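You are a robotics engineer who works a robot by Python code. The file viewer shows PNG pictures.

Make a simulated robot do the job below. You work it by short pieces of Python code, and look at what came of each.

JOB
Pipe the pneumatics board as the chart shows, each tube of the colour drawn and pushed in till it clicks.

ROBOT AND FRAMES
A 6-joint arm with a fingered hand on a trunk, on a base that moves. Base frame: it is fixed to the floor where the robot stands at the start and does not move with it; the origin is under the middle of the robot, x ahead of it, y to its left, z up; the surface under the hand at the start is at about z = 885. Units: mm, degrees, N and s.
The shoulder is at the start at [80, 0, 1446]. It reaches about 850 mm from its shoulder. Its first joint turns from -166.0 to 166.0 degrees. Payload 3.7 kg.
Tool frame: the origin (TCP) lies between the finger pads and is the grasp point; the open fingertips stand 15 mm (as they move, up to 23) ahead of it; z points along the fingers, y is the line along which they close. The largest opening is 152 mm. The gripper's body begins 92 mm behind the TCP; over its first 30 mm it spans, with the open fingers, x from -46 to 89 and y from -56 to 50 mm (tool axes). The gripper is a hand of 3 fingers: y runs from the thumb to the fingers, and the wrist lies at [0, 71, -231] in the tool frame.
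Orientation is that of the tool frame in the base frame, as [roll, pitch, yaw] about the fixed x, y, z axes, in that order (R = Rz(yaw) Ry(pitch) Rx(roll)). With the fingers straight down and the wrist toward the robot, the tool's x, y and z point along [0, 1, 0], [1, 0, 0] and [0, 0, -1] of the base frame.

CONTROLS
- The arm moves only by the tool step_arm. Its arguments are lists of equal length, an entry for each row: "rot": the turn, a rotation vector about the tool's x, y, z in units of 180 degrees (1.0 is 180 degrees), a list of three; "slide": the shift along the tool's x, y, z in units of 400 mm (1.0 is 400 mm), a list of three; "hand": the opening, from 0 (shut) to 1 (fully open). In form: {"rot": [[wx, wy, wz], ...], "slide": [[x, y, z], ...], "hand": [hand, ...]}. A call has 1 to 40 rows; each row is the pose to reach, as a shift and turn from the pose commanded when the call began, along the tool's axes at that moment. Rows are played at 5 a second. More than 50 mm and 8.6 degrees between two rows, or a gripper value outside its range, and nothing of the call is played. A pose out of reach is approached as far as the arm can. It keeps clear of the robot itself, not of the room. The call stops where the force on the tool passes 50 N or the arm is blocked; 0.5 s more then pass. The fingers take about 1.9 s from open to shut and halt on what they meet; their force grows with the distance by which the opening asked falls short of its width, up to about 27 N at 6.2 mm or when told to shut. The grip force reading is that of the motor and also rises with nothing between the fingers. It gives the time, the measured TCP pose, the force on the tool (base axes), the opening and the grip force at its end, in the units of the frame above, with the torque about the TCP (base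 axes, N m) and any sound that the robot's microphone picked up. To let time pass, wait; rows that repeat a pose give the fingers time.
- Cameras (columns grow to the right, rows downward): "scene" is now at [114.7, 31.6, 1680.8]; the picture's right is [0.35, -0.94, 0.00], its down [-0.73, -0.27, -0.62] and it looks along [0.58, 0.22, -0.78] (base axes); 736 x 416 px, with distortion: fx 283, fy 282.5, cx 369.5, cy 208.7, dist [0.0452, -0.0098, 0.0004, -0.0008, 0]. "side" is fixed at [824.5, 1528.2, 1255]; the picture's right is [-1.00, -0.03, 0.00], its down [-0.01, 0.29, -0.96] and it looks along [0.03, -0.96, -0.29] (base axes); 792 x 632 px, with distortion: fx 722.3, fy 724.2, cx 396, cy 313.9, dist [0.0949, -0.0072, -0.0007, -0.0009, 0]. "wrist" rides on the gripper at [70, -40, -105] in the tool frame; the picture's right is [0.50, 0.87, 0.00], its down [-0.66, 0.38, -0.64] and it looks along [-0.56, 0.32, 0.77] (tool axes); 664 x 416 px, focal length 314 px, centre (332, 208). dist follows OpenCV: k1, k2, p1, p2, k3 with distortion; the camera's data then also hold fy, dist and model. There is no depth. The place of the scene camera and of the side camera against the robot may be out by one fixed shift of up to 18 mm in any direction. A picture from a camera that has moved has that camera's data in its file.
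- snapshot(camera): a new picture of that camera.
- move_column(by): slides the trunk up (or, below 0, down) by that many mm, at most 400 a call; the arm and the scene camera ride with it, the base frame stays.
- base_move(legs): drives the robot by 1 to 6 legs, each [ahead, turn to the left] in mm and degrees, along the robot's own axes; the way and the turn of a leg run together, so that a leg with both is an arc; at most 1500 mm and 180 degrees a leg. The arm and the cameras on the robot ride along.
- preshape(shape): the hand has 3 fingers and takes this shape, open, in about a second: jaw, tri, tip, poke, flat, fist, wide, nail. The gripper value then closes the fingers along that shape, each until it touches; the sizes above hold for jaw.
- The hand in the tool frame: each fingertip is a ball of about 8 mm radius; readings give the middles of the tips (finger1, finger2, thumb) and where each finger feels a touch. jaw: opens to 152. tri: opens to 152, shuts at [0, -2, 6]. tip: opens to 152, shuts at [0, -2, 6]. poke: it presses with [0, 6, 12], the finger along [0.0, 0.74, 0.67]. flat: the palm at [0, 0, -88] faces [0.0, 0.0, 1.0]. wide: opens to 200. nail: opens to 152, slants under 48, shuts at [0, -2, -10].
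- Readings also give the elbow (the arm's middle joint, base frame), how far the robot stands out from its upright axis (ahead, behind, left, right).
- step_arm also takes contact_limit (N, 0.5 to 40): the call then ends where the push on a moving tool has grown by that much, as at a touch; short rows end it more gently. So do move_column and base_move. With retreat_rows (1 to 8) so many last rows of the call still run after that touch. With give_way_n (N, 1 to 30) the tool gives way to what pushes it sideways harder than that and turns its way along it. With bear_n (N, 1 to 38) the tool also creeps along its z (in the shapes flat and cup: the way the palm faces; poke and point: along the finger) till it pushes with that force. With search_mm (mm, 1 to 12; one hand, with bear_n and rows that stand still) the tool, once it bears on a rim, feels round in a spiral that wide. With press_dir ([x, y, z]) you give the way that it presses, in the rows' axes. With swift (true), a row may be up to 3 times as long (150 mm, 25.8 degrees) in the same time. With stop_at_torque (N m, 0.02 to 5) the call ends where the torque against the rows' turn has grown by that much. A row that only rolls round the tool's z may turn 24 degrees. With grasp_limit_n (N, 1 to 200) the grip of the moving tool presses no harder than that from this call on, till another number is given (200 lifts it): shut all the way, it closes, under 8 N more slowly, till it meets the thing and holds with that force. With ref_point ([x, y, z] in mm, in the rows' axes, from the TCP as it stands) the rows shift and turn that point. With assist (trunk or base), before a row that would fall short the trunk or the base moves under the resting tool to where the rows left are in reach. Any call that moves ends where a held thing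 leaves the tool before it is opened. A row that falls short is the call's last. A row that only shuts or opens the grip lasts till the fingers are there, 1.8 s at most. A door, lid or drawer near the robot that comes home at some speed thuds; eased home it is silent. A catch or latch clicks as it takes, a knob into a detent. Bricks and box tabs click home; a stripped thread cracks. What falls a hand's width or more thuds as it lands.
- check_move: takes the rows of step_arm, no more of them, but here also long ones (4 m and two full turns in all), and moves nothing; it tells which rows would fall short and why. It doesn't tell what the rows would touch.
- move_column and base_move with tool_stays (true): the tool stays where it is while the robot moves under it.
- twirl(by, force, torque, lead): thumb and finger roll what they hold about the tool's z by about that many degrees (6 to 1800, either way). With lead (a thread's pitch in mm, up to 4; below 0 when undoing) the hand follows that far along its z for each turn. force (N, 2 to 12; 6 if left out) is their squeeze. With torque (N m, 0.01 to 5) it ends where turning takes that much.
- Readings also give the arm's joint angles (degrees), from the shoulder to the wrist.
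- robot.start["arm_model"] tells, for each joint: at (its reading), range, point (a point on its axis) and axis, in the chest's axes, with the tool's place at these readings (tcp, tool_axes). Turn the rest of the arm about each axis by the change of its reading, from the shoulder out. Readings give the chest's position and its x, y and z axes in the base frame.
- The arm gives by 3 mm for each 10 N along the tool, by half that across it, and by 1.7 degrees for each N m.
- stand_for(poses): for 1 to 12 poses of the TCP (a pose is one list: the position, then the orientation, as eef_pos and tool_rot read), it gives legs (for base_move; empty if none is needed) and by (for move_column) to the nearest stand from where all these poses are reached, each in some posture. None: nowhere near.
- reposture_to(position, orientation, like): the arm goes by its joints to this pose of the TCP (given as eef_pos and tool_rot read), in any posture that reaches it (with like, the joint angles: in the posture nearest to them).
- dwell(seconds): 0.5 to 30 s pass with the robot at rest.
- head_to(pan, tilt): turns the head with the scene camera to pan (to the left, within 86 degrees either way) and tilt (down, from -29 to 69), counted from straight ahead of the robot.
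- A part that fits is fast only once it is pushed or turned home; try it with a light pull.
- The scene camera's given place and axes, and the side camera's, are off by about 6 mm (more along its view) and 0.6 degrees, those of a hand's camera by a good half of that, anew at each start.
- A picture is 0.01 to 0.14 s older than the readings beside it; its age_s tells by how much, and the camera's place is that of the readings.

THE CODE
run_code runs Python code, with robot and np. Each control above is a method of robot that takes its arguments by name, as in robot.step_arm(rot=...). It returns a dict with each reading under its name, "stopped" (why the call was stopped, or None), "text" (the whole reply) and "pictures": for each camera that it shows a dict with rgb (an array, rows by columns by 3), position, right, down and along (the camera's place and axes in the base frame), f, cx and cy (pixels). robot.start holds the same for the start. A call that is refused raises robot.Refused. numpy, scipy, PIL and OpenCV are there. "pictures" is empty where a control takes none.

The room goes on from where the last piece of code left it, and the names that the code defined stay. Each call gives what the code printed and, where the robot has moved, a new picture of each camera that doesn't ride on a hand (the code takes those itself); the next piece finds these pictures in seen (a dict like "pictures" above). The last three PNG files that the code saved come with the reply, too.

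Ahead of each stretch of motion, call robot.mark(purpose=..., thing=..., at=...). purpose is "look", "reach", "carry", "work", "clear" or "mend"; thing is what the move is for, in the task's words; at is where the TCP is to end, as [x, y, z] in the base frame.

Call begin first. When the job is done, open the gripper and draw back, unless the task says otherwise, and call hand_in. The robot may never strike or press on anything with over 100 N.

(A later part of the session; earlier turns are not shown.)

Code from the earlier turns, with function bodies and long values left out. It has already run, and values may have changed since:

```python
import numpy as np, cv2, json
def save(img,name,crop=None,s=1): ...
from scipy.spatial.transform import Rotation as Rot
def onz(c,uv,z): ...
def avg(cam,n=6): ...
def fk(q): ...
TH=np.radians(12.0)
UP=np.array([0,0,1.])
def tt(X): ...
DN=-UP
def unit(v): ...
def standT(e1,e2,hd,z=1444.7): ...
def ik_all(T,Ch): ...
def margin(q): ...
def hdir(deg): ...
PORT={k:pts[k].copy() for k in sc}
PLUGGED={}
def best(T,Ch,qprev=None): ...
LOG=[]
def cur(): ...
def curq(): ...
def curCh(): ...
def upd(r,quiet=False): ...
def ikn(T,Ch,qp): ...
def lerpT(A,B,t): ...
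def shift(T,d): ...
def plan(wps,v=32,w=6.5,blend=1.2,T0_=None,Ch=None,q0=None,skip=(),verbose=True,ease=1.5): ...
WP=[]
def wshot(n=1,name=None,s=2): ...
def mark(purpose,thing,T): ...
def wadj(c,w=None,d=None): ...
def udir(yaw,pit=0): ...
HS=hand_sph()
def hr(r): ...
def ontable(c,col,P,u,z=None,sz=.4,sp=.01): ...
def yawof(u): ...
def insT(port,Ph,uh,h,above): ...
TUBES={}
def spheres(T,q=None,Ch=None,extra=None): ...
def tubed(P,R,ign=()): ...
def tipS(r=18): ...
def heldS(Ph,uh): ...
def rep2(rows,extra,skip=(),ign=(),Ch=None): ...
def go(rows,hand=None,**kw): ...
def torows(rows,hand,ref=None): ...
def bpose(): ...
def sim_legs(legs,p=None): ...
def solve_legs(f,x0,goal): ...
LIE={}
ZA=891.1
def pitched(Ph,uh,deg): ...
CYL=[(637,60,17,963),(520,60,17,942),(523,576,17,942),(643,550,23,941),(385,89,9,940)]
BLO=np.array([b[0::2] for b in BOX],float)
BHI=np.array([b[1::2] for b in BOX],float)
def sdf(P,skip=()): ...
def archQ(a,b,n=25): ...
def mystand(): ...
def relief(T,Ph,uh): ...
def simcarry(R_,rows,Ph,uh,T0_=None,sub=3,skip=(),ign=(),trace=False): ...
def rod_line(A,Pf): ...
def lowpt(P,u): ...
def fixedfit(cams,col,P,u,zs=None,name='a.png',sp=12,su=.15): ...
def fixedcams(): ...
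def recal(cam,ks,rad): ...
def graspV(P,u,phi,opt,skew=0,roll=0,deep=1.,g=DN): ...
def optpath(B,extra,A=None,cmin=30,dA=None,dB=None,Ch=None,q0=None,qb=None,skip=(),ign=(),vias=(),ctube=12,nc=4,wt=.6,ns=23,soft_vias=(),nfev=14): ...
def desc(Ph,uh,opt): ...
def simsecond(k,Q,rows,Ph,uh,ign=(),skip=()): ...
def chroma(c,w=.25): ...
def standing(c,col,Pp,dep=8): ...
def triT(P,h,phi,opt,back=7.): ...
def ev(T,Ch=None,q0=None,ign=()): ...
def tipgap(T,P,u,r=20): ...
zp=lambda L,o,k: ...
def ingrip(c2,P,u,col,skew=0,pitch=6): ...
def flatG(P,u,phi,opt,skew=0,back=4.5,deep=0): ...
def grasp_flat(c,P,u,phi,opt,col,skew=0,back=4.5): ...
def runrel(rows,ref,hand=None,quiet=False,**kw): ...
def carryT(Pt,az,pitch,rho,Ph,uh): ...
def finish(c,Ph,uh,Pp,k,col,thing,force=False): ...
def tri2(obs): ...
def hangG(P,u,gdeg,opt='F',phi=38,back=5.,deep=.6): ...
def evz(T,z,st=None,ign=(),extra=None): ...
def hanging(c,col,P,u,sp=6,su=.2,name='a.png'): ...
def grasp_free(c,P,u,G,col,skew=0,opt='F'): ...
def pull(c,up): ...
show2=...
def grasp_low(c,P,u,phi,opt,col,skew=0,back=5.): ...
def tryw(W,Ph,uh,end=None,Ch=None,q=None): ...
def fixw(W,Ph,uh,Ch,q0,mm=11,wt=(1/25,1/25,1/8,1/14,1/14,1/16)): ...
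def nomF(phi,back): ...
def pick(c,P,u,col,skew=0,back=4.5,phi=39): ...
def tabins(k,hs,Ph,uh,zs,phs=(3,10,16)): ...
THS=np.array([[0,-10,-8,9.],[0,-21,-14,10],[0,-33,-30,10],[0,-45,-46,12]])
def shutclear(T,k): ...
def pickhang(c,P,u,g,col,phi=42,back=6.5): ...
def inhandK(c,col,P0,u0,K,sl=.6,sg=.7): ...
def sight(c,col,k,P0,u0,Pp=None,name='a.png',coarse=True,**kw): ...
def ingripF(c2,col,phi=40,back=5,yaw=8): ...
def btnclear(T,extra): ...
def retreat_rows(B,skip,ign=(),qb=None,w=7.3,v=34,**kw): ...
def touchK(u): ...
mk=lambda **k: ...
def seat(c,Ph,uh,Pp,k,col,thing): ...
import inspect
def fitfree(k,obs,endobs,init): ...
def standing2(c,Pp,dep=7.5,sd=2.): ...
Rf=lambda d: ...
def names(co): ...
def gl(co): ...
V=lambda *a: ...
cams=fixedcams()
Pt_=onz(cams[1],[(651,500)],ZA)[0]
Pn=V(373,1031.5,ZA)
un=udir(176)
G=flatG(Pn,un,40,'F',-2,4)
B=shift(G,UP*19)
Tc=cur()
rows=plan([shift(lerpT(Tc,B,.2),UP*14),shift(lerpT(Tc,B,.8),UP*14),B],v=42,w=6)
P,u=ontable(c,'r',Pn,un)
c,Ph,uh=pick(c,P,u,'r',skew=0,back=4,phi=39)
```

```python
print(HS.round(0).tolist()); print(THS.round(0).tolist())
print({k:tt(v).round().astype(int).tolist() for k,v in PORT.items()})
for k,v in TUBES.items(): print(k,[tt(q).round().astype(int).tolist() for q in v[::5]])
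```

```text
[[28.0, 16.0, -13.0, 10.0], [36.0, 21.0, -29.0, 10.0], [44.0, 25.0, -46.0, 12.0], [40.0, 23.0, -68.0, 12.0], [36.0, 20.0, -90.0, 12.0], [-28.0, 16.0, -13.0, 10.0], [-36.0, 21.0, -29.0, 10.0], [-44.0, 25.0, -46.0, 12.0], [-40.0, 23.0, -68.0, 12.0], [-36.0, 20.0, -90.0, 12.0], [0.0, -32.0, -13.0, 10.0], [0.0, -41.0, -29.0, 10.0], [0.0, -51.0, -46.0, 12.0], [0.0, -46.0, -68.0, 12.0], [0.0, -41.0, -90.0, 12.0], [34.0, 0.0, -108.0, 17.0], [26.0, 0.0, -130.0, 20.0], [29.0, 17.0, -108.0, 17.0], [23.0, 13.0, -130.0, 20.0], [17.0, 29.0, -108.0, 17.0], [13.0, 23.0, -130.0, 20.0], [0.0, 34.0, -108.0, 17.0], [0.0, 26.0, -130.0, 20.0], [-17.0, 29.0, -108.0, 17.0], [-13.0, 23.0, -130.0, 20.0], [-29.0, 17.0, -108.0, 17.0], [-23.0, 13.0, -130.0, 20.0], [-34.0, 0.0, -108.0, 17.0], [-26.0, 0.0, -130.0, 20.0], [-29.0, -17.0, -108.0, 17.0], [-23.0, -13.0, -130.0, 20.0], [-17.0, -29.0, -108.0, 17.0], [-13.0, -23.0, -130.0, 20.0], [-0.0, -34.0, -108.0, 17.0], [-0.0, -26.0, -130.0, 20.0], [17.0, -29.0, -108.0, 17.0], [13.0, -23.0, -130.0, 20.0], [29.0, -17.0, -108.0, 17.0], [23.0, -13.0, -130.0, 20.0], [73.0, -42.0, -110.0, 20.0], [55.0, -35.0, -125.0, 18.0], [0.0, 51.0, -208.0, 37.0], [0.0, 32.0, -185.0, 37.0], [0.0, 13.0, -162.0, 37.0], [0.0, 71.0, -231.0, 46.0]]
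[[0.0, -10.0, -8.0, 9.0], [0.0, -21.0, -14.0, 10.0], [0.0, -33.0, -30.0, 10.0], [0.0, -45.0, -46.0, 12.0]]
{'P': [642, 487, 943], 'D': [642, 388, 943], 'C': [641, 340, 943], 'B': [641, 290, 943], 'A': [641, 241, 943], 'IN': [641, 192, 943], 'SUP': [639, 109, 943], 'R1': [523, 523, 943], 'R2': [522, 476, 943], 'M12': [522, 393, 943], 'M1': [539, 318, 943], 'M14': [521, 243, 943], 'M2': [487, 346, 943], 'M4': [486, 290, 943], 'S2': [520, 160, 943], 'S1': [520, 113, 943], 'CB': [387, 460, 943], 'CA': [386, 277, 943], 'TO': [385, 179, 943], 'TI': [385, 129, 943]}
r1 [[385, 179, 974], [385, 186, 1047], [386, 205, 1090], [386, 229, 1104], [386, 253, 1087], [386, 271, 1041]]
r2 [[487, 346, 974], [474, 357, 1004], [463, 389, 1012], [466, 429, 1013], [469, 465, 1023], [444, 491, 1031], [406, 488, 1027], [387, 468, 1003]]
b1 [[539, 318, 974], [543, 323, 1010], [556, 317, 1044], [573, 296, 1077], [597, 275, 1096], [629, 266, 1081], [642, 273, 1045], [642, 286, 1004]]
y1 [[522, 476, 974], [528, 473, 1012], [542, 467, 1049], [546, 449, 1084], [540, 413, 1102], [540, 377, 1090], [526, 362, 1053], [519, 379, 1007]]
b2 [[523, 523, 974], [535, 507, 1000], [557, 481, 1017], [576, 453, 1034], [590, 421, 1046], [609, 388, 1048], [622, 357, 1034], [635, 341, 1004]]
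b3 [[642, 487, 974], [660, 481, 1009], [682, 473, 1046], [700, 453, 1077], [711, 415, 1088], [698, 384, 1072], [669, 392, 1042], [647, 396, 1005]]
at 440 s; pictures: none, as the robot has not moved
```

```python
def clr(k,h,phi,back=1.):
    P_,u_=nomF(phi,5.); T_=insT(PORT[k],P_,u_,h,-13-5+back); 
    S_,R_=spheres(T_,extra=np.r_[THS,tipS(11)[:2]]); d=sdf(S_,(k,))-R_; d[10:13]=99
    return d.min(),tubed(S_,R_).min(),btnclear(T_,THS)
def hscan(k,hs=range(0,360,15),phis=(40,55)):
    print(k)
    for phi in phis:
        print('  phi',phi,' '.join('%d:%d/%d'%(h,a,min(b,99)) for h in hs for a,b,bt in [clr(k,h,phi)] if a>0 and b>-6 and bt>8))
PL0=dict(PLUGGED); TB0=dict(TUBES)
for a_,b_ in (('TI','M4'),('S2','M14'),('S1','A'),('SUP','IN')):
    hscan(a_); hscan(b_); PLUGGED[a_]='x'; PLUGGED[b_]='x'; TUBES[a_+b_]=archQ(a_,b_)
PLUGGED.clear(); PLUGGED.update(PL0); TUBES.clear(); TUBES.update(TB0)
```

```text
TI
  phi 40 0:8/9 15:14/18 30:16/25 45:15/33 60:8/40 75:4/44 90:4/46 105:4/44 120:8/40 135:15/32 150:17/24 165:13/17 180:7/8 195:5/-3 240:9/-4 345:5/-2
  phi 55 0:10/14 15:13/22 30:12/30 45:10/38 60:1/42 120:2/42 135:8/37 150:9/29 165:10/21 180:10/13 195:4/4 210:2/-4 225:4/-4 240:6/5 315:3/-5 330:3/-3 345:5/6
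M4
  phi 40 60:20/8 75:20/-4 90:19/7 105:10/25 120:6/16 135:6/5 150:12/1 300:14/-1 330:12/5 345:11/-5
  phi 55 60:10/-2 90:7/11 105:1/29 150:4/-2 315:6/-5
S2
  phi 40 60:8/17 75:3/52 105:3/79 120:9/90 135:17/99 150:20/99 165:20/84 180:20/62 195:20/40 210:20/15 225:20/-1 255:12/2 270:9/4
  phi 55 60:4/21 120:5/99 135:7/99 150:9/99 165:0/91 180:3/66 195:10/35 210:10/0
M14
  phi 40 60:20/-5 75:12/9 90:9/36 105:13/51 120:20/55 135:20/50 150:20/31 165:20/8
  phi 55 105:1/54 120:7/56 135:9/54 150:9/39 165:8/15 330:4/-3
S1
  phi 40 0:5/-1 30:19/-4 45:13/29 135:14/30 150:14/22 165:11/15 180:5/7 195:2/-3 240:7/-3
  phi 55 45:10/33 135:7/35 165:1/19 180:0/11 195:1/4 225:3/-2 240:4/-5
A
  phi 40 45:17/8 60:9/-5 75:3/3 90:2/37 105:4/43 120:10/38 135:18/31 150:20/23 165:12/16 180:6/6 195:4/-2 210:5/-5 225:11/3 240:8/8
  phi 55 45:10/-5 120:6/41 135:8/37 150:9/29 165:10/20 180:9/13 195:3/3 225:3/-2
SUP
  phi 40 15:5/-4 30:5/0 45:5/19 120:0/87 135:7/98 150:5/95 165:5/83 180:6/72 195:10/64 210:15/55 225:20/39 240:21/18 255:12/0
  phi 55 30:1/6 45:3/26 120:0/94 135:2/99 150:1/99 165:2/92 180:5/78 195:10/66 210:10/57 225:7/40 240:7/14
IN
  phi 40 75:12/2 90:9/37 105:13/45 120:20/39 135:20/31 150:20/24 165:13/16 180:7/8 195:4/0 225:11/-1
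  phi 55 105:2/46 120:0/44 135:9/37 150:9/29 165:10/21 180:9/13 195:3/5 210:1/-4 225:3/-2 240:5/-5
at 440 s; pictures: none, as the robot has not moved
```

```python
def insP(k,h,phi,ab): return insT(PORT[k],*nomF(phi,5.),h,ab)
def posesets():
    S={}
    ins=lambda k,hs,ph:{h:[insP(k,h,p,a) for p,a in ((ph[0],14),(ph[1],-17),(ph[0],-17))] for h in hs}
    hang=lambda p,gs:{g:[hangG(V(*p),udir(270,82),g,phi=41,back=6.),shift(hangG(V(*p),udir(270,82),g,phi=41,back=6.),-hdir(g)*28)] for g in gs}
    pk=lambda n:{s:[flatG(*LIE[n],40,'F',s,4)] for s in (-10,0,10,20)}
    S['TI']=ins('TI',(140,150,165),(45,58)); S['hR']=hang((335,-20,780),(60,75,90,105,120,135)); S['M4']=ins('M4',(95,105),(35,48))
    S['yN']=pk('yN_l'); S['S2']=ins('S2',(140,150),(45,58)); S['hY']=hang((455,-22,810),(60,75,90,105,120,135)); S['M14']=ins('M14',(115,130,145),(35,48))
    S['b2']=pk('b2_l'); S['S1']=ins('S1',(135,),(45,58)); S['A']=ins('A',(125,140,155),(35,48)); S['b1']=pk('b1_l'); S['SUP']=ins('SUP',(135,195),(45,58)); S['IN']=ins('IN',(120,135,150),(35,48))
    return S
PS=posesets()
def standscan(st,keys=None,zs=(1478,1400,1300,1200,1100)):
    out=[]
    for k in keys or PS:
        b_=(-99,None,None)
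        for z in zs:
            Ch=standT(*st,z)
            for o,Ts_ in PS[k].items():
                ms=[]
                for T_ in Ts_:
                    q,m=best(T_,Ch)
                    if q is not None:
                        P_,R_=spheres(T_,q,Ch)
                        if (sdf(P_[-4:])-R_[-4:]).min()<10 or tubed(P_[-4:],R_[-4:]).min()<5: m=-50
                    ms.append(m)
                if min(ms)>b_[0]+(3 if b_[0]>15 else 0): b_=(min(ms),o,z)
        out.append('%s:%d(%s,%s)'%(k,b_[0],b_[1],b_[2]))
    print(st,' '.join(out))
for hd in (90,120,150,180):
    for e1 in (400,500,600,700,800):
        standscan((e1,-289,hd))
```

```text
(400, -289, 90) TI:5(140,1478) hR:39(60,1478) M4:4(105,1478) yN:26(0,1300) S2:7(150,1478) hY:33(60,1478) M14:9(145,1478) b2:53(10,1300) S1:4(135,1478) A:19(140,1478) b1:47(0,1200) SUP:8(135,1478) IN:16(150,1478)
(500, -289, 90) TI:6(140,1478) hR:39(60,1478) M4:2(105,1478) yN:28(0,1200) S2:5(140,1478) hY:32(60,1478) M14:5(145,1478) b2:42(0,1200) S1:4(135,1478) A:14(155,1478) b1:36(20,1200) SUP:9(195,1478) IN:7(150,1478)
(600, -289, 90) TI:7(140,1478) hR:41(75,1478) M4:3(95,1478) yN:-50(10,1100) S2:6(140,1478) hY:32(60,1478) M14:2(145,1478) b2:30(20,1200) S1:6(135,1478) A:8(155,1478) b1:-99(None,None) SUP:5(195,1478) IN:2(150,1478)
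(700, -289, 90) TI:10(165,1478) hR:35(120,1478) M4:8(95,1478) yN:-99(None,None) S2:7(140,1478) hY:35(60,1478) M14:3(145,1478) b2:-99(None,None) S1:7(135,1478) A:5(155,1478) b1:-99(None,None) SUP:6(135,1478) IN:0(150,1478)
(800, -289, 90) TI:15(140,1478) hR:32(120,1400) M4:18(95,1478) yN:-99(None,None) S2:10(150,1478) hY:38(90,1478) M14:7(145,1478) b2:-99(None,None) S1:8(135,1478) A:4(155,1478) b1:-99(None,None) SUP:7(135,1478) IN:0(150,1478)
(400, -289, 120) TI:4(165,1478) hR:38(60,1478) M4:7(105,1478) yN:24(-10,1300) S2:10(150,1478) hY:33(60,1478) M14:14(145,1478) b2:52(0,1300) S1:5(135,1478) A:19(125,1478) b1:44(20,1300) SUP:12(135,1478) IN:17(135,1478)
(500, -289, 120) TI:5(140,1478) hR:38(60,1478) M4:3(105,1478) yN:34(0,1200) S2:6(150,1478) hY:32(60,1478) M14:7(145,1478) b2:50(0,1200) S1:4(135,1478) A:15(155,1478) b1:39(20,1200) SUP:6(135,1478) IN:11(150,1478)
(600, -289, 120) TI:7(140,1478) hR:41(60,1478) M4:3(105,1478) yN:-50(0,1100) S2:6(140,1478) hY:31(60,1478) M14:4(145,1478) b2:40(20,1200) S1:5(135,1478) A:11(155,1478) b1:-3(10,1100) SUP:7(195,1478) IN:5(150,1478)
(700, -289, 120) TI:9(140,1478) hR:39(105,1478) M4:7(95,1478) yN:-99(None,None) S2:7(140,1478) hY:33(60,1478) M14:4(145,1478) b2:10(20,1100) S1:7(135,1478) A:7(155,1478) b1:-99(None,None) SUP:5(135,1478) IN:1(150,1478)
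(800, -289, 120) TI:13(165,1478) hR:30(105,1400) M4:15(95,1478) yN:-99(None,None) S2:9(140,1478) hY:37(75,1478) M14:6(145,1478) b2:-99(None,None) S1:8(135,1478) A:5(155,1478) b1:-99(None,None) SUP:7(135,1478) IN:0(150,1478)
(400, -289, 150) TI:7(165,1478) hR:37(60,1478) M4:13(105,1478) yN:40(10,1200) S2:15(150,1478) hY:31(60,1478) M14:16(130,1478) b2:48(0,1300) S1:8(135,1478) A:15(125,1400) b1:49(0,1200) SUP:13(135,1478) IN:20(120,1478)
(500, -289, 150) TI:6(165,1478) hR:37(60,1478) M4:8(105,1478) yN:26(0,1200) S2:9(150,1478) hY:31(60,1478) M14:12(145,1478) b2:48(0,1200) S1:5(135,1478) A:16(125,1478) b1:34(10,1200) SUP:9(135,1478) IN:17(150,1478)
(600, -289, 150) TI:7(140,1478) hR:40(60,1478) M4:7(105,1478) yN:8(0,1100) S2:7(150,1478) hY:30(60,1478) M14:8(145,1478) b2:38(20,1200) S1:5(135,1478) A:17(155,1478) b1:22(20,1100) SUP:12(195,1478) IN:9(150,1478)
(700, -289, 150) TI:9(165,1478) hR:40(105,1478) M4:9(95,1478) yN:-99(None,None) S2:8(150,1478) hY:32(60,1478) M14:7(145,1478) b2:12(20,1100) S1:6(135,1478) A:11(155,1478) b1:-99(None,None) SUP:7(195,1478) IN:4(150,1478)
(800, -289, 150) TI:14(165,1478) hR:31(90,1400) M4:17(95,1478) yN:-99(None,None) S2:10(150,1478) hY:35(60,1478) M14:9(145,1478) b2:-99(None,None) S1:8(135,1478) A:9(155,1478) b1:-99(None,None) SUP:7(195,1478) IN:2(150,1478)
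(400, -289, 180) TI:11(165,1478) hR:36(60,1478) M4:14(95,1478) yN:21(-10,1200) S2:18(140,1478) hY:30(60,1478) M14:19(115,1478) b2:48(-10,1200) S1:12(135,1478) A:10(125,1300) b1:37(0,1200) SUP:9(135,1400) IN:12(120,1400)
(500, -289, 180) TI:9(165,1478) hR:37(60,1478) M4:15(105,1478) yN:15(0,1100) S2:13(150,1478) hY:29(60,1478) M14:19(145,1478) b2:41(10,1200) S1:7(135,1478) A:12(140,1400) b1:25(20,1200) SUP:13(135,1478) IN:19(135,1478)
(600, -289, 180) TI:9(165,1478) hR:40(60,1478) M4:13(105,1478) yN:-99(None,None) S2:10(150,1478) hY:29(60,1478) M14:14(145,1478) b2:23(20,1200) S1:6(135,1478) A:20(140,1478) b1:-99(None,None) SUP:8(135,1478) IN:15(150,1478)
(700, -289, 180) TI:12(165,1478) hR:39(105,1478) M4:16(95,1478) yN:-99(None,None) S2:10(150,1478) hY:31(60,1478) M14:13(145,1478) b2:-99(None,None) S1:7(135,1478) A:19(155,1478) b1:-99(None,None) SUP:12(195,1478) IN:9(150,1478)
(800, -289, 180) TI:15(140,1478) hR:31(90,1400) M4:8(95,1400) yN:-99(None,None) S2:12(150,1478) hY:32(60,1478) M14:15(145,1478) b2:-99(None,None) S1:9(135,1478) A:16(155,1478) b1:-99(None,None) SUP:11(195,1478) IN:7(150,1478)
at 440 s; pictures: none, as the robot has not moved
```

```python
def pose6(T_): return T_[:3,3].tolist()+Rot.from_matrix(T_[:3,:3]).as_euler('xyz',degrees=True).tolist()
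def okat(Ts_,st,z):
    M=curCh()@np.linalg.inv(standT(*st,z)); r_=robot.stand_for(poses=[pose6(M@T_) for T_ in Ts_]); return r_
r_=okat(PS['hR'][60],(480,-295,170),1478); print({k:v for k,v in r_.items() if k!='pictures'})
```

```text
{'stopped': None, 'text': 'legs: []\nby: -100.0', 'legs': [], 'by': -100.0}
at 440 s; pictures: scene, side
```

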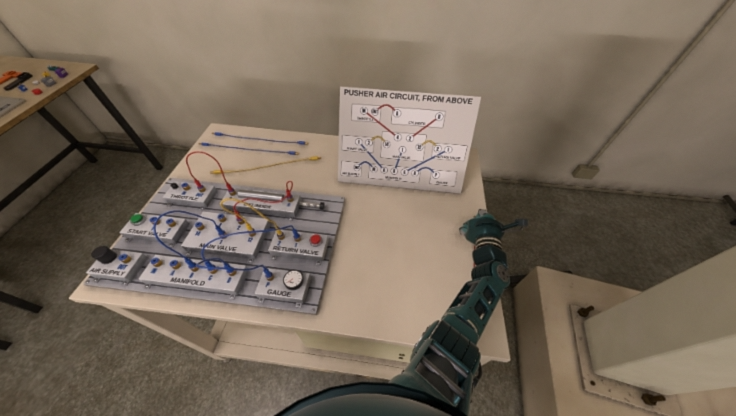

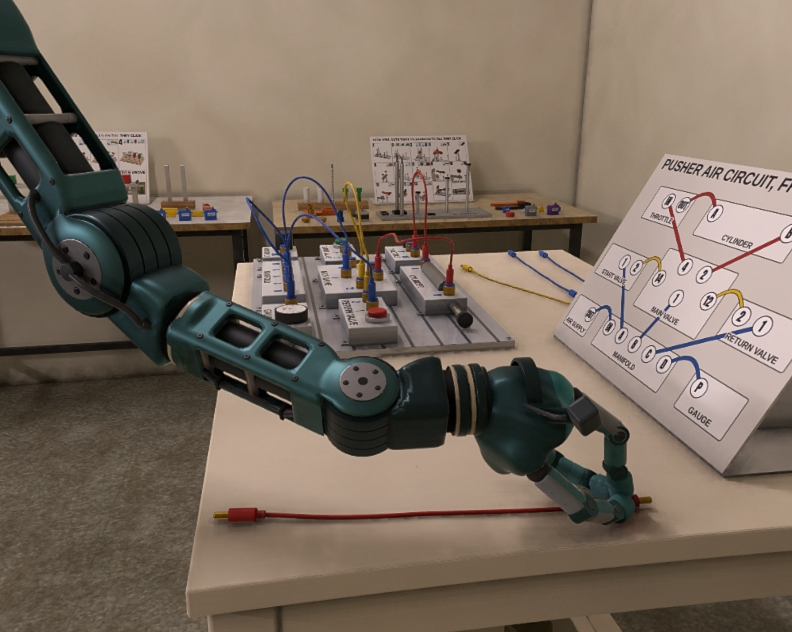

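```python
def chkq(q,via=np.array([0,25,70,0,-70,0.])):
    qa=curq(); Ch=curCh(); qv=via.copy(); qv[0]=q[0]; qv[5]=q[5]; qv[3]=q[3]
    Q=[qa+(qv-qa)*t for t in np.linspace(0,1,9)[1:]]+[qv+(q-qv)*t for t in np.linspace(0,1,7)[1:]]
    t=robot.check_move(**torows([Ch@fk(x) for x in Q],0))['text'].split('\n')[0]
    return 'ok' if 'every row' in t else t[17:110]
for st in ((480,-295,170),(560,-295,170),(660,-295,180),(760,-295,180)):
    for k in ('hR','hY'):
        for g in (75,105,135):
            q,m=best(PS[k][g][1],standT(*st,1478)); print(st,k,g,None if q is None else (q.round().astype(int).tolist(),chkq(q)))
```

```text
(480, -295, 170) hR 75 ([48, -14, 85, 4, -77, 46], 'ok')
(480, -295, 170) hR 105 ([69, -18, 88, 2, -77, -5], 'ok')
(480, -295, 170) hR 135 ([89, -12, 83, 0, -78, -54], 'ok')
(480, -295, 170) hY 75 ([87, -20, 97, -1, -84, 9], 'ok')
(480, -295, 170) hY 105 ([110, -17, 95, -3, -84, -44], 'ok')
(480, -295, 170) hY 135 ([118, -6, 84, -4, -84, -83], 'ok')
(560, -295, 170) hR 75 ([31, -5, 77, 5, -77, 62], 'ok')
(560, -295, 170) hR 105 ([46, -13, 84, 4, -77, 18], 'ok')
(560, -295, 170) hR 135 ([66, -11, 82, 2, -78, -32], 'ok')
(560, -295, 170) hY 75 ([59, -19, 96, 2, -84, 36], 'ok')
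(560, -295, 170) hY 105 ([84, -21, 97, 0, -84, -19], 'ok')
(560, -295, 170) hY 135 ([100, -13, 90, -2, -85, -65], 'ok')
(660, -295, 180) hR 75 ([32, 11, 57, 6, -72, 71], 'ok')
(660, -295, 180) hR 105 ([40, 0, 72, 6, -76, 33], 'ok')
(660, -295, 180) hR 135 ([55, -2, 73, 5, -77, -12], 'ok')
(660, -295, 180) hY 75 ([47, -8, 87, 5, -84, 57], 'ok')
(660, -295, 180) hY 105 ([63, -15, 93, 3, -84, 12], 'ok')
(660, -295, 180) hY 135 ([83, -12, 90, 2, -85, -38], 'ok')
(760, -295, 180) hR 75 None
(760, -295, 180) hR 105 ([30, 17, 49, 7, -69, 43], 'ok')
(760, -295, 180) hR 135 ([40, 10, 57, 6, -72, 2], 'ok')
(760, -295, 180) hY 75 ([33, 5, 73, 6, -82, 71], 'ok')
(760, -295, 180) hY 105 ([42, -5, 84, 5, -84, 32], 'ok')
(760, -295, 180) hY 135 ([59, -7, 85, 4, -84, -15], 'ok')
at 440 s; pictures: scene, side
```

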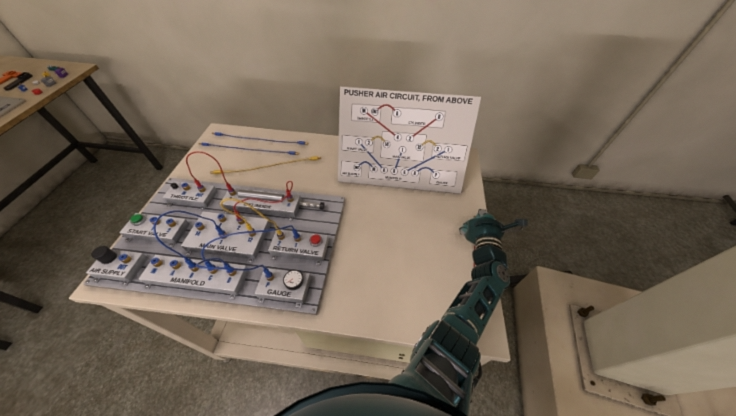

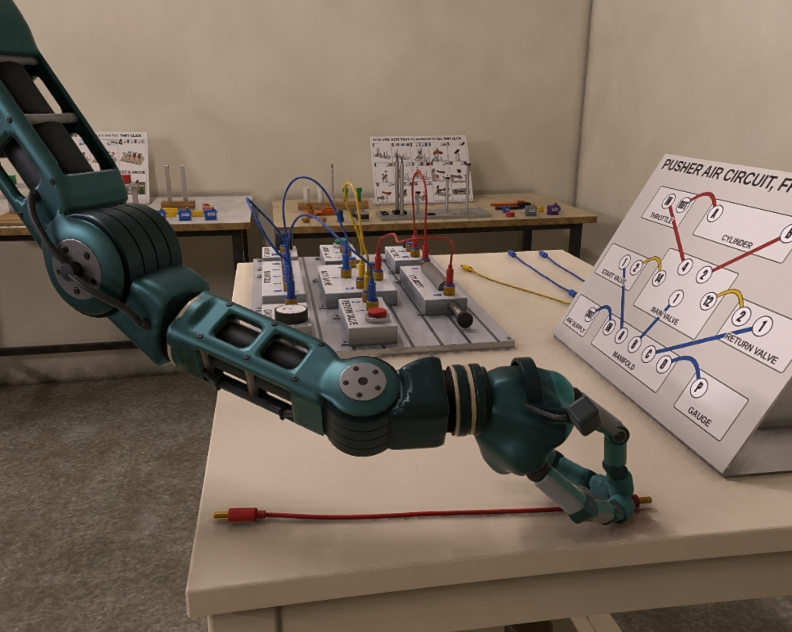

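```python
so=np.array([l['stands out'] for l in LOG if 'stands out' in l]); print(so.min(0)); print(so[::8].tolist())
hd=[(l['clock'],np.round(tt([l['robot x, y, heading'][0],l['robot x, y, heading'][1],0])[:2]).tolist(),round(l['robot x, y, heading'][2]-np.degrees(TH))) for l in LOG]
pp=None
for a in hd:
    if pp is None or np.abs(np.array(a[1])-pp[1]).max()>10 or abs(a[2]-pp[2])>3: print(a); pp=(a[0],np.array(a[1]),a[2])
print(tt([0,0,0]),np.degrees(TH)); print(np.c_[BLO,BHI].round().tolist(),CYL)
print([ (l['clock'],l['text'][-300:]) for l in LOG if 'base' in l['text'] or 'drove' in l['text']][:4])
```

```text
[268. 268. 304. 304.]
[[579.0, 268.0, 304.0, 304.0], [716.0, 268.0, 304.0, 304.0], [713.0, 268.0, 304.0, 304.0], [702.0, 268.0, 304.0, 304.0], [674.0, 268.0, 454.0, 304.0], [563.0, 268.0, 474.0, 304.0], [592.0, 268.0, 474.0, 304.0], [550.0, 268.0, 474.0, 304.0], [413.0, 268.0, 603.0, 304.0], [698.0, 268.0, 304.0, 304.0], [663.0, 268.0, 307.0, 304.0], [502.0, 268.0, 304.0, 304.0], [687.0, 268.0, 304.0, 304.0], [790.0, 268.0, 304.0, 304.0], [268.0, 268.0, 392.0, 304.0], [411.0, 268.0, 481.0, 304.0], [682.0, 268.0, 304.0, 341.0]]
(6.2, [-447.0, 240.0], -12)
(9.5, [-299.0, 208.0], -12)
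(70.2, [-367.0, -103.0], -89)
(79.7, [383.0, -289.0], 90)
(110.2, [1220.0, -25.0], 90)
(117.9, [1042.0, 776.0], -180)
[-448.   239.8    0. ] 12.000000000000002
[[0.0, 0.0, 860.0, 740.0, 1075.0, 885.0], [30.0, 30.0, 800.0, 710.0, 1045.0, 870.0], [324.0, 8.0, 883.0, 707.0, 612.0, 895.0], [618.0, 463.0, 883.0, 689.0, 580.0, 925.0], [619.0, 166.0, 883.0, 689.0, 412.0, 925.0], [618.0, 29.0, 883.0, 688.0, 132.0, 925.0], [498.0, 452.0, 883.0, 570.0, 602.0, 925.0], [467.0, 216.0, 883.0, 587.0, 418.0, 925.0], [497.0, 31.0, 883.0, 569.0, 182.0, 925.0], [362.0, 252.0, 883.0, 432.0, 484.0, 925.0], [362.0, 72.0, 883.0, 432.0, 202.0, 925.0], [373.0, 296.0, 883.0, 397.0, 438.0, 939.0], [374.0, 483.0, 900.0, 397.0, 562.0, 925.0]] [(637, 60, 17, 963), (520, 60, 17, 942), (523, 576, 17, 942), (643, 550, 23, 941), (385, 89, 9, 940)]
[]
at 440 s; pictures: none, as the robot has not moved
```

```python
save(robot.start['pictures']['side']['rgb'],'a.png',None,1)
# wrist pictures that look toward the floor near the base
cand=[]
for i,c_ in enumerate(WP):
    cand.append((i,round(float(c_['along'][2]),2),tt(c_['position']).round().astype(int).tolist()))
print([a for a in cand if a[2][2]<900])
save(np.clip(WP[103]['rgb']*1.6,0,255).astype(np.uint8),'b.png',None,1.5)
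```

```text
[(102, -0.44, [910, 411, 820]), (103, -0.44, [872, 416, 813])]
at 440 s; pictures: a.png, b.png
```

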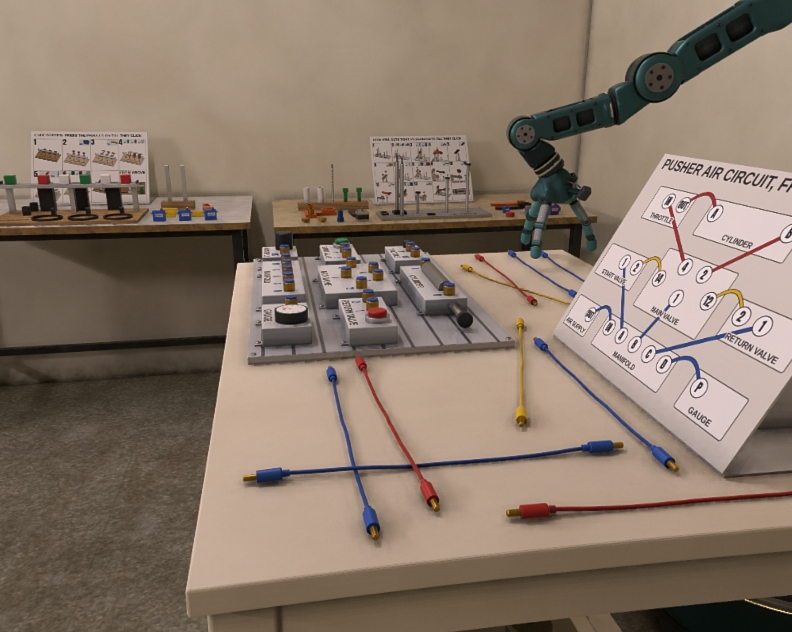

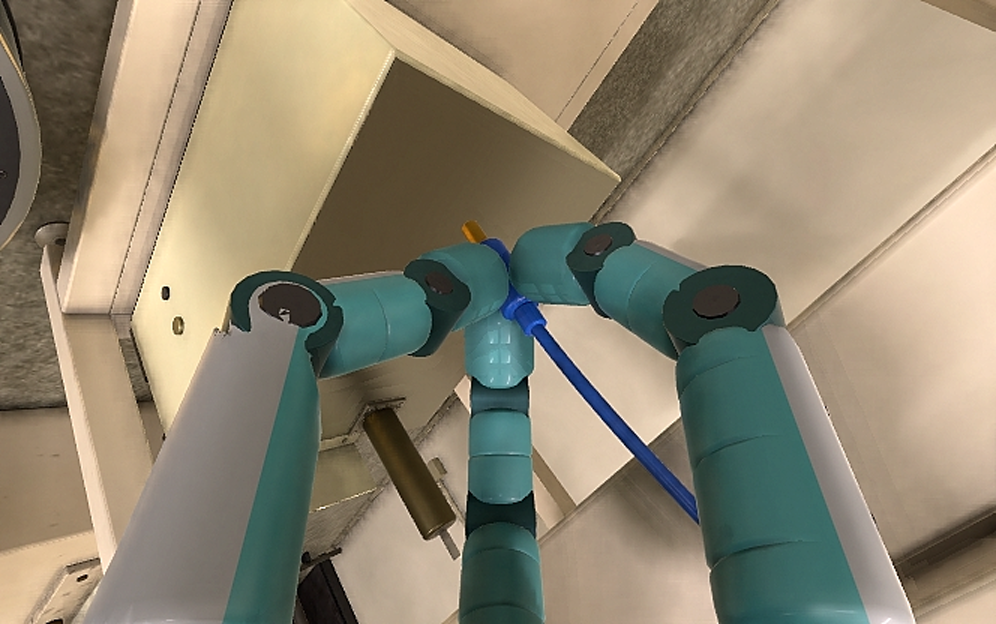

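```python
c_=WP[102]; R_,p_=wadj(c_)
px=np.array([(130,0),(152,60),(162,130),(155,200),(125,260),(80,310),(0,350)])/2.
d_=np.c_[(px[:,0]-332)/313.6,(px[:,1]-208)/313.6,np.ones(len(px))]@R_
for z in (150,200,250,300,350,400):
    X_=p_+d_*((z-p_[2])/d_[:,2])[:,None]; A_=tt(X_)[:,:2]-bpose()[:2]; print(z,np.hypot(*A_.T).round().tolist(),np.degrees(np.arctan2(A_[:,1],A_[:,0])).round().tolist())
save(np.clip(WP[102]['rgb']*1.8,0,255).astype(np.uint8),'b.png',(0,0,200,260),4)
```

```text
150 [264.0, 268.0, 276.0, 289.0, 304.0, 323.0, 336.0] [-154.0, -164.0, -177.0, 168.0, 154.0, 140.0, 126.0]
200 [266.0, 267.0, 268.0, 273.0, 279.0, 290.0, 296.0] [-150.0, -159.0, -171.0, 174.0, 160.0, 145.0, 130.0]
250 [269.0, 267.0, 263.0, 260.0, 258.0, 261.0, 257.0] [-145.0, -154.0, -165.0, -179.0, 167.0, 152.0, 136.0]
300 [274.0, 269.0, 261.0, 252.0, 242.0, 235.0, 223.0] [-141.0, -149.0, -159.0, -172.0, 175.0, 160.0, 144.0]
350 [281.0, 274.0, 262.0, 248.0, 231.0, 216.0, 195.0] [-137.0, -144.0, -153.0, -164.0, -176.0, 170.0, 155.0]
400 [288.0, 280.0, 266.0, 248.0, 226.0, 205.0, 175.0] [-133.0, -139.0, -146.0, -156.0, -167.0, -178.0, 169.0]
at 440 s; pictures: b.png
```

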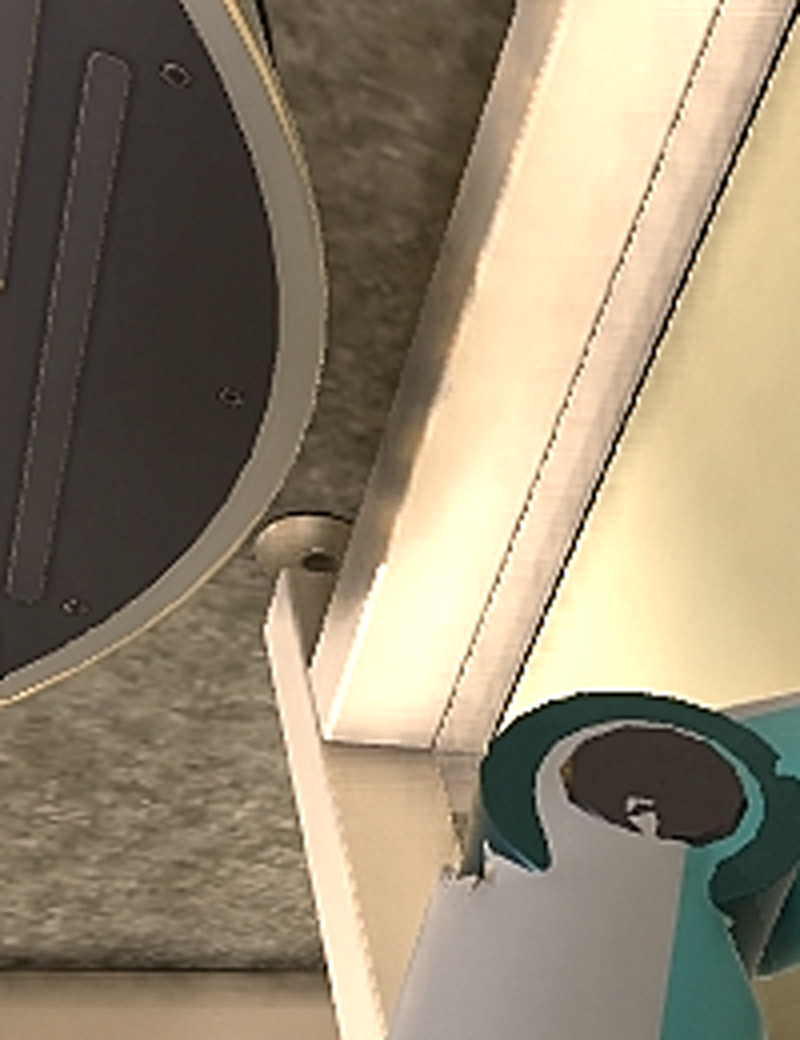

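```python
for st in ((420,-315,150),(460,-315,150),(500,-315,150),(420,-325,160),(460,-325,160),(440,-330,170),(420,-335,180),(440,-305,135),(440,-335,145)):
    standscan(st,zs=(1478,1400,1300,1250,1200,1150))
```

```text
(420, -315, 150) TI:9(165,1478) hR:36(60,1478) M4:16(105,1478) yN:33(-10,1150) S2:16(150,1478) hY:30(60,1478) M14:18(130,1478) b2:47(0,1250) S1:9(135,1478) A:12(125,1400) b1:40(10,1200) SUP:16(135,1478) IN:19(120,1478)
(460, -315, 150) TI:8(165,1478) hR:36(60,1478) M4:14(105,1478) yN:29(10,1150) S2:13(150,1478) hY:30(60,1478) M14:18(145,1478) b2:45(10,1250) S1:7(135,1478) A:10(125,1400) b1:34(10,1200) SUP:14(135,1478) IN:15(120,1478)
(500, -315, 150) TI:8(165,1478) hR:37(60,1478) M4:12(105,1478) yN:20(0,1150) S2:11(150,1478) hY:30(60,1478) M14:17(145,1478) b2:41(10,1200) S1:6(135,1478) A:19(125,1478) b1:29(20,1200) SUP:11(135,1478) IN:16(135,1478)
(420, -325, 160) TI:11(165,1478) hR:36(60,1478) M4:13(95,1478) yN:21(-10,1150) S2:17(140,1478) hY:29(60,1478) M14:18(115,1478) b2:45(0,1200) S1:11(135,1478) A:7(125,1300) b1:35(10,1200) SUP:6(135,1400) IN:9(120,1400)
(460, -325, 160) TI:10(165,1478) hR:36(60,1478) M4:17(95,1478) yN:15(0,1150) S2:17(150,1478) hY:29(60,1478) M14:19(130,1478) b2:41(0,1200) S1:9(135,1478) A:13(125,1400) b1:34(10,1150) SUP:17(135,1478) IN:20(120,1478)
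(440, -330, 170) TI:13(165,1478) hR:36(60,1478) M4:9(105,1400) yN:-6(0,1150) S2:18(140,1478) hY:29(60,1478) M14:17(115,1478) b2:39(0,1200) S1:12(135,1478) A:9(125,1300) b1:31(10,1150) SUP:6(135,1400) IN:10(120,1400)
(420, -335, 180) TI:16(165,1478) hR:36(60,1478) M4:12(95,1400) yN:-99(None,None) S2:11(150,1400) hY:32(135,1478) M14:10(115,1400) b2:38(0,1150) S1:15(135,1478) A:-99(None,None) b1:26(10,1150) SUP:12(135,1400) IN:8(135,1300)
(440, -305, 135) TI:6(165,1478) hR:37(60,1478) M4:10(105,1478) yN:32(-10,1200) S2:11(150,1478) hY:31(60,1478) M14:16(145,1478) b2:49(0,1250) S1:6(135,1478) A:15(125,1478) b1:44(10,1200) SUP:12(135,1478) IN:18(135,1478)
(440, -335, 145) TI:9(165,1478) hR:36(60,1478) M4:16(95,1478) yN:20(-10,1150) S2:16(150,1478) hY:29(60,1478) M14:19(130,1478) b2:47(0,1200) S1:9(135,1478) A:14(125,1400) b1:35(10,1150) SUP:17(135,1478) IN:20(120,1478)
at 440 s; pictures: none, as the robot has not moved
```

```python
STF=(455,-318,152); ChF=standT(*STF,1478)
for h in (150,160,165):
    for ph in (0,8,15): 
        T_=insT(PORT['TI'],*pitched(Ph,uh,ph),h,11); q,m=best(T_,ChF); print(h,ph,q.round().tolist(),round(m),shutclear(insT(PORT['TI'],*pitched(Ph,uh,ph),h,-17),'TI'))
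Chn=standT(*mystand(),1478)
for Pt,az,pit,rho in (((560,790,1260),178,-10,0),((560,790,1260),178,0,45),((560,790,1260),178,0,88),((560,790,1260),160,0,88),((560,790,1260),160,20,88),((560,850,1260),150,20,88),((560,850,1260),140,20,88),((560,850,1240),140,0,88)):
    T_=carryT(Pt,az,pit,rho,Ph,uh); print(Pt,az,pit,rho,[(q.round().astype(int).tolist(),round(margin(q))) for q in ik_all(T_,Chn)])
cams=fixedcams()
for z in (0,100,200,300): print(z,tt(onz(cams[0],[(536,266),(514,288),(527,410),(690,290)],z))[:,:2].round().tolist())
```

```text
150 0 [77.0, 13.0, 96.0, 1.0, -110.0, -74.0] 5 shut c19(46) thumb [22.0, 19.0, 23.0, 30.0] t25
150 8 [82.0, 11.0, 95.0, 9.0, -105.0, -77.0] 10 shut c14(46) thumb [19.0, 14.0, 15.0, 21.0] t28
150 15 [86.0, 10.0, 92.0, 16.0, -101.0, -80.0] 14 shut c8(47) thumb [16.0, 9.0, 8.0, 13.0] t30
160 0 [78.0, 16.0, 92.0, 1.0, -108.0, -85.0] 7 shut c16(5) thumb [23.0, 19.0, 24.0, 33.0] t20
160 8 [82.0, 15.0, 89.0, 9.0, -105.0, -87.0] 10 shut c14(46) thumb [19.0, 14.0, 16.0, 25.0] t23
160 15 [86.0, 15.0, 85.0, 16.0, -101.0, -90.0] 14 shut c9(47) thumb [16.0, 9.0, 9.0, 18.0] t24
165 0 [78.0, 18.0, 89.0, 1.0, -108.0, -90.0] 7 shut c14(5) thumb [23.0, 19.0, 24.0, 34.0] t18
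165 8 [82.0, 17.0, 86.0, 9.0, -104.0, -92.0] 11 shut c14(46) thumb [19.0, 14.0, 17.0, 26.0] t20
165 15 [85.0, 18.0, 81.0, 16.0, -101.0, -95.0] 14 shut c9(46) thumb [16.0, 9.0, 10.0, 19.0] t22
(560, 790, 1260) 178 -10 0 []
(560, 790, 1260) 178 0 45 []
(560, 790, 1260) 178 0 88 []
(560, 790, 1260) 160 0 88 []
(560, 790, 1260) 160 20 88 []
(560, 850, 1260) 150 20 88 []
(560, 850, 1260) 140 20 88 [([30, 60, 39, 42, -165, -43], -50), ([30, 60, 39, -138, 165, 137], -110)]
(560, 850, 1240) 140 0 88 []
0 [[-10.0, 1688.0], [154.0, 1529.0], [740.0, 1475.0], [22.0, 2513.0]]
100 [[48.0, 1630.0], [202.0, 1481.0], [752.0, 1431.0], [78.0, 2404.0]]
200 [[106.0, 1573.0], [250.0, 1433.0], [763.0, 1386.0], [135.0, 2295.0]]
300 [[164.0, 1515.0], [298.0, 1386.0], [775.0, 1342.0], [191.0, 2186.0]]
at 440 s; pictures: none, as the robot has not moved
```

```python
for Pt,az,pit,rho in (((560,790,1260),-2,-10,-180),((560,790,1260),-2,0,-135),((560,790,1260),-2,0,-90),((560,790,1260),-20,0,-90),((560,790,1260),-20,20,-90),((560,850,1260),-30,20,-90),((520,850,1260),-30,30,-90),((520,850,1240),-40,0,-90),((520,900,1260),-40,25,-90)):
    T_=carryT(Pt,az,pit,rho,Ph,uh); print(Pt,az,pit,rho,[(q.round().astype(int).tolist(),round(margin(q))) for q in ik_all(T_,Chn)])
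print('final stand')
for Pt,az,pit,rho in (((200,-30,1220),285,25,-90),((300,10,1180),262,40,-90),((355,40,1125),252,55,-90),((372,75,1050),250,72,-90),((382,115,1000),250,86,-90)):
    T_=carryT(Pt,az,pit,rho,Ph,uh); print(Pt,az,pit,rho,[(q.round().astype(int).tolist(),round(margin(q))) for q in ik_all(T_,ChF)])
```

```text
(560, 790, 1260) -2 -10 -180 [([1, -16, 108, 178, -10, -178], -14), ([1, -16, 108, -2, 10, 2], 39)]
(560, 790, 1260) -2 0 -135 [([25, -17, 124, 58, -29, -98], 23), ([25, -17, 124, -122, 29, 82], 23)]
(560, 790, 1260) -2 0 -90 [([33, -10, 136, 46, -47, -125], 11), ([33, -10, 136, -134, 47, 55], 8)]
(560, 790, 1260) -20 0 -90 [([13, -19, 143, -10, -35, -81], 4), ([13, -19, 143, 170, 35, 99], -6)]
(560, 790, 1260) -20 20 -90 [([14, -5, 153, -5, -79, -86], -6), ([14, -5, 153, 175, 79, 94], -24)]
(560, 850, 1260) -30 20 -90 [([20, -4, 153, -9, -79, -84], -6), ([20, -4, 153, 171, 79, 96], -24)]
(520, 850, 1260) -30 30 -90 [([17, 10, 147, -10, -98, -84], 0), ([17, 10, 147, 170, 98, 96], -43)]
(520, 850, 1240) -40 0 -90 [([2, -13, 134, -54, -47, -45], 13), ([2, -13, 134, 126, 47, 135], 8)]
(520, 900, 1260) -40 25 -90 [([18, 7, 145, -18, -89, -79], 2), ([18, 7, 145, 162, 89, 101], -34)]
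final stand
(200, -30, 1220) 285 25 -90 [([45, -28, 162, -1, -70, -88], -15), ([45, -28, 162, 179, 70, 92], -15)]
(300, 10, 1180) 262 40 -90 [([62, -21, 162, -5, -92, -84], -15), ([62, -21, 162, 175, 92, 96], -37)]
(355, 40, 1125) 252 55 -90 [([74, -11, 150, -2, -105, -85], -3), ([74, -11, 150, 178, 105, 95], -50)]
(372, 75, 1050) 250 72 -90 [([77, 0, 128, -1, -110, -85], 5), ([77, 0, 128, 179, 110, 95], -55)]
(382, 115, 1000) 250 86 -90 [([78, 12, 102, 1, -111, -85], 4), ([78, 12, 102, -179, 111, 95], -56)]
at 440 s; pictures: none, as the robot has not moved
```

```python
for Pt,az,pit,rho in (((520,820,1270),-5,0,-90),((520,820,1270),-5,10,-90),((520,820,1270),5,10,-90),((500,820,1270),0,10,-90),((500,820,1250),-10,10,-95)):
    T_=carryT(Pt,az,pit,rho,Ph,uh); print(Pt,az,pit,rho,[(q.round().astype(int).tolist(),round(margin(q))) for q in ik_all(T_,Chn)][:1])
DZ=95; ChL=shift(curCh(),UP*DZ); TL=shift(cur(),UP*DZ)
W=[((395,1015,1040),-5,0,-160),((450,935,1160),-5,4,-118),((510,820,1270),-3,8,-92)]
Ts_=tryw(W,Ph,uh,Ch=ChL)
rowsL=plan([(T_,'J') for T_ in Ts_],T0_=TL,Ch=ChL,v=36,w=6.5); rep2(rowsL,heldS(Ph,uh))
Rr=rod_line(relief(cur(),Ph,uh)[0],V(704,994,ZA))
Rr=simcarry(Rr,[shift(cur(),UP*DZ*t) for t in np.linspace(0,1,7)[1:]]+rowsL,Ph,uh,trace=True); print([tt(x).round().astype(int).tolist() for x in Rr.X[::4]],tt(Rr.X[-1]))
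```

```text
(520, 820, 1270) -5 0 -90 [([32, -2, 131, 40, -47, -119], 16)]
(520, 820, 1270) -5 10 -90 [([31, 3, 136, 31, -64, -109], 11)]
(520, 820, 1270) 5 10 -90 [([36, 8, 129, 45, -69, -119], 18)]
(500, 820, 1270) 0 10 -90 [([32, 8, 129, 36, -65, -113], 18)]
(500, 820, 1250) -10 10 -95 [([26, -1, 132, 21, -54, -100], 15)]
((395, 1015, 1040), -5, 0, -160) None
((450, 935, 1160), -5, 4, -118) ([40, 11, 81, 80, -37, -142], 30)
((510, 820, 1270), -3, 8, -92) ([32, 3, 132, 35, -60, -111], 15)
Traceback (most recent call last):
  File "code248", line 6, in <module>
    rowsL=plan([(T_,'J') for T_ in Ts_],T0_=TL,Ch=ChL,v=36,w=6.5); rep2(rowsL,heldS(Ph,uh))
AssertionError: unreachable
at 440 s; pictures: none, as the robot has not moved
```

```python
for h in (10,20,30):
    for ph in (0,8,15): 
        T_=insT(PORT['TI'],*pitched(Ph,uh,ph),h,11); q,m=best(T_,ChF); q2,m2=best(insT(PORT['TI'],*pitched(Ph,uh,ph),h,-17),ChF); print(h,ph,q.round().tolist(),round(m),round(m2),shutclear(insT(PORT['TI'],*pitched(Ph,uh,ph),h,-17),'TI'))
for Pt,az,pit,rho in (((520,820,1270),-5,0,90),((520,820,1270),-5,10,90),((500,820,1270),-15,10,90),((500,760,1270),-5,10,90),((500,760,1270),5,10,90)):
    T_=carryT(Pt,az,pit,rho,Ph,uh); print(Pt,az,pit,rho,[(q.round().astype(int).tolist(),round(margin(q))) for q in ik_all(T_,Chn)][:1])
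print('final stand')
for Pt,az,pit,rho in (((200,-20,1180),310,25,90),((300,10,1150),298,40,90),((375,40,1110),292,55,90),((390,75,1050),290,72,90),((388,115,1000),290,86,90)):
    T_=carryT(Pt,az,pit,rho,Ph,uh); print(Pt,az,pit,rho,[(q.round().astype(int).tolist(),round(margin(q))) for q in ik_all(T_,ChF)][:1])
```

```text
10 0 [46.0, 19.0, 88.0, -1.0, -106.0, 96.0] 9 15 shut c13(0) thumb [23.0, 22.0, 37.0, 53.0] t17
10 8 [42.0, 19.0, 83.0, -9.0, -103.0, 98.0] 12 18 shut c14(0) thumb [19.0, 17.0, 32.0, 46.0] t18
10 15 [39.0, 20.0, 78.0, -16.0, -100.0, 101.0] 15 21 shut c13(46) thumb [16.0, 13.0, 27.0, 37.0] t20
20 0 [46.0, 15.0, 93.0, -1.0, -107.0, 86.0] 8 14 shut c17(0) thumb [23.0, 22.0, 36.0, 50.0] t21
20 8 [42.0, 15.0, 90.0, -9.0, -104.0, 88.0] 11 17 shut c17(46) thumb [19.0, 17.0, 30.0, 44.0] t23
20 15 [38.0, 15.0, 86.0, -16.0, -100.0, 91.0] 15 21 shut c12(46) thumb [16.0, 12.0, 25.0, 36.0] t25
30 0 [47.0, 12.0, 97.0, -1.0, -108.0, 76.0] 7 12 shut c21(46) thumb [21.0, 21.0, 33.0, 46.0] t26
30 8 [42.0, 11.0, 96.0, -9.0, -104.0, 78.0] 11 17 shut c16(46) thumb [19.0, 16.0, 27.0, 39.0] t28
30 15 [39.0, 10.0, 93.0, -16.0, -99.0, 81.0] 16 21 shut c11(46) thumb [16.0, 11.0, 21.0, 34.0] t30
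(520, 820, 1270) -5 0 90 [([-22, -3, 131, -40, -45, 122], 16)]
(520, 820, 1270) -5 10 90 [([-21, 2, 136, -30, -62, 111], 11)]
(500, 820, 1270) -15 10 90 [([-25, 10, 125, -44, -65, 121], 22)]
(500, 760, 1270) -5 10 90 [([-31, 8, 127, -41, -64, 118], 20)]
(500, 760, 1270) 5 10 90 [([-26, 3, 134, -24, -60, 107], 13)]
final stand
(200, -20, 1180) 310 25 90 [([-15, -21, 148, -37, -71, 122], -1)]
(300, 10, 1150) 298 40 90 [([12, -21, 153, -18, -84, 107], -6)]
(375, 40, 1110) 292 55 90 [([40, -13, 147, -1, -99, 90], 0)]
(390, 75, 1050) 290 72 90 [([46, -1, 128, 0, -108, 87], 7)]
(388, 115, 1000) 290 86 90 [([47, 11, 103, -1, -110, 86], 5)]
at 440 s; pictures: none, as the robot has not moved
```

```python
TD=carryT((510,790,1275),-4,6,90,Ph,uh); qD=ikn(TD,ChL,np.array([-22,3,131,-35,-55,115.])); print(qD)
wps=optpath(TD,heldS(Ph,uh),A=TL,Ch=ChL,q0=curq(),qb=qD,dA=UP,nc=4)
rowsL=plan(wps,T0_=TL,Ch=ChL,v=36,w=6.5); rep2(rowsL,heldS(Ph,uh))
def att(T_):
    u_=T_[:3,:3]@uh; g_=T_[:3,:3]@unit(np.array([0,0,1.])-uh*uh[2]); return (round(-np.degrees(np.arcsin(u_[2]))),round(yawof(-u_)),round(np.degrees(np.arccos(np.clip(unit(DN-u_*(u_@DN))@g_,-1,1)))))
print([att(T_) for T_ in rowsL[::2]])
Rr=rod_line(relief(cur(),Ph,uh)[0],V(704,994,ZA))
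Rr=simcarry(Rr,[shift(cur(),UP*DZ*t) for t in np.linspace(0,1,7)[1:]]+rowsL,Ph,uh,trace=True); print([tt(x).round().astype(int).tolist() for x in Rr.X[::4]],tt(Rr.X[-1]))
legs=solve_legs(lambda a:[[-220,90],[a[0],0],[a[1],-100],[a[2],0]],[700,900,50],np.array([720,-450,170+0.])); print(legs)
print(sim_legs(legs)[[9,19,39,49,59,79]].round().tolist())
```

```text
[-26.1   2.8 131.6 -37.4 -56.9 116.6]
rows 20 min margin 15@19 min clear 101@0 max dq 12 max step [36.   6.5] end q [-26   3 132 -37 -57 117]
 path [[379, 1033, 1001], [379, 1032, 1018], [381, 1024, 1041], [387, 1006, 1066], [398, 979, 1093], [411, 947, 1122], [433, 904, 1160], [461, 855, 1203], [491, 810, 1245], [515, 778, 1274]]
 clear [97, 103, 113, 123, 132, 143, 153, 165, 177, 188, 202, 218, 237, 257, 276, 296, 302, 307, 309, 309]
[(-2, -4, 2), (-1, -1, 10), (0, 3, 22), (3, 6, 34), (7, 8, 46), (10, 8, 58), (13, 5, 71), (13, 1, 82), (10, -2, 88), (6, -4, 90)]
 free end [[716, 993, 891], [711, 993, 891], [703, 994, 891], [696, 995, 891], [689, 996, 891], [681, 997, 891], [675, 998, 891], [664, 998, 892], [650, 995, 894], [616, 980, 898], [547, 894, 907], [567, 830, 945], [591, 791, 972]]
[[529, 789, 1277], [564, 786, 1258], [582, 785, 1219], [589, 784, 1176], [592, 784, 1133], [594, 784, 1090], [594, 784, 1048], [595, 784, 1005]] [595.2 784.1 961.1]
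[[-220.0, 90.0], [851.4, 0.0], [874.5, -100.0], [-138.6, 0.0]]
[[1142.0, 816.0, -136.0], [1184.0, 915.0, -90.0], [1176.0, 64.0, -90.0], [994.0, -319.0, -140.0], [584.0, -425.0, -190.0], [720.0, -450.0, -190.0]]
at 440 s; pictures: none, as the robot has not moved
```

```python
mark('carry','red tube, to throttle IN',TD)
r=upd(robot.move_column(by=DZ))
if r['gripper_force']>20 and r['touch'][0] is not None:
    r=go(rowsL,0); c=wshot(2); Ph,uh=ingripF(c,'r',44,4.5)
    mark('look','floor behind the robot before backing up',cur())
    r=upd(robot.head_to(pan=-80,tilt=52))
    save(avg('scene',2)['rgb'],'b.png',None,2)
```

```text
t 441.4 stop: None | tbl [ 378.4 1032.1  999.9] F [-0.2  0.2 -0.2] open 6.2 grip 26.7 q [ 33  28  47 118 -33  58] zc 1477.1
    fingertips: [[9.5, 5.8, 4.6], [-10.5, 6.0, 3.9], [0.4, 0.8, 1.5]]
    touch: [[4.7, 7.4, 9.0], [-5.9, 7.6, 8.6], -]
t 445.9 stop: None | tbl [ 517.1  777.  1274.6] F [-0.5  0.4  0.1] open 6.0 grip 27.2 q [-26   3 132 -37 -57 116] zc 1475.9
    fingertips: [[9.5, 5.8, 4.6], [-10.5, 6.0, 3.9], [0.4, 0.8, 1.5]]
    touch: [[5.0, 7.4, 8.3], [-4.8, 6.5, 9.1], -]
    joints allow a turn about the tool's z of: [30.0, -80.0]
wrist picture 117
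in hand P [ 1.1  4.7 13.2] u [0.004, -0.686, 0.728] phi 43.3 tip [  1.2 -12.2  31.1] err 0.17 n 51 [0.3 0.2 0.5 0.8 0.6]
in hand P [ 0.9  4.9 13.5] u [0.005, -0.685, 0.728] tip [  1.  -12.   31.4] err 0.15 n 52 [0.3 0.2 0.5 0.7 0.6]
skew -0.3 phi 43.3 lat -0.9 back 4.9 deep -0.0
t 447.9 stop: None | tbl [ 516.8  777.1 1274.5] F [ 1.  -0.6 -0.8] open 6.0 grip 26.7 q [-26   3 132 -37 -57 116] zc 1475.9
    fingertips: [[9.5, 5.8, 4.6], [-10.5, 6.0, 3.9], [0.4, 0.8, 1.5]]
    touch: [[5.1, 6.9, 8.2], [-4.8, 7.2, 8.9], -]
at 448 s; pictures: scene, side, a.png, b.png
```

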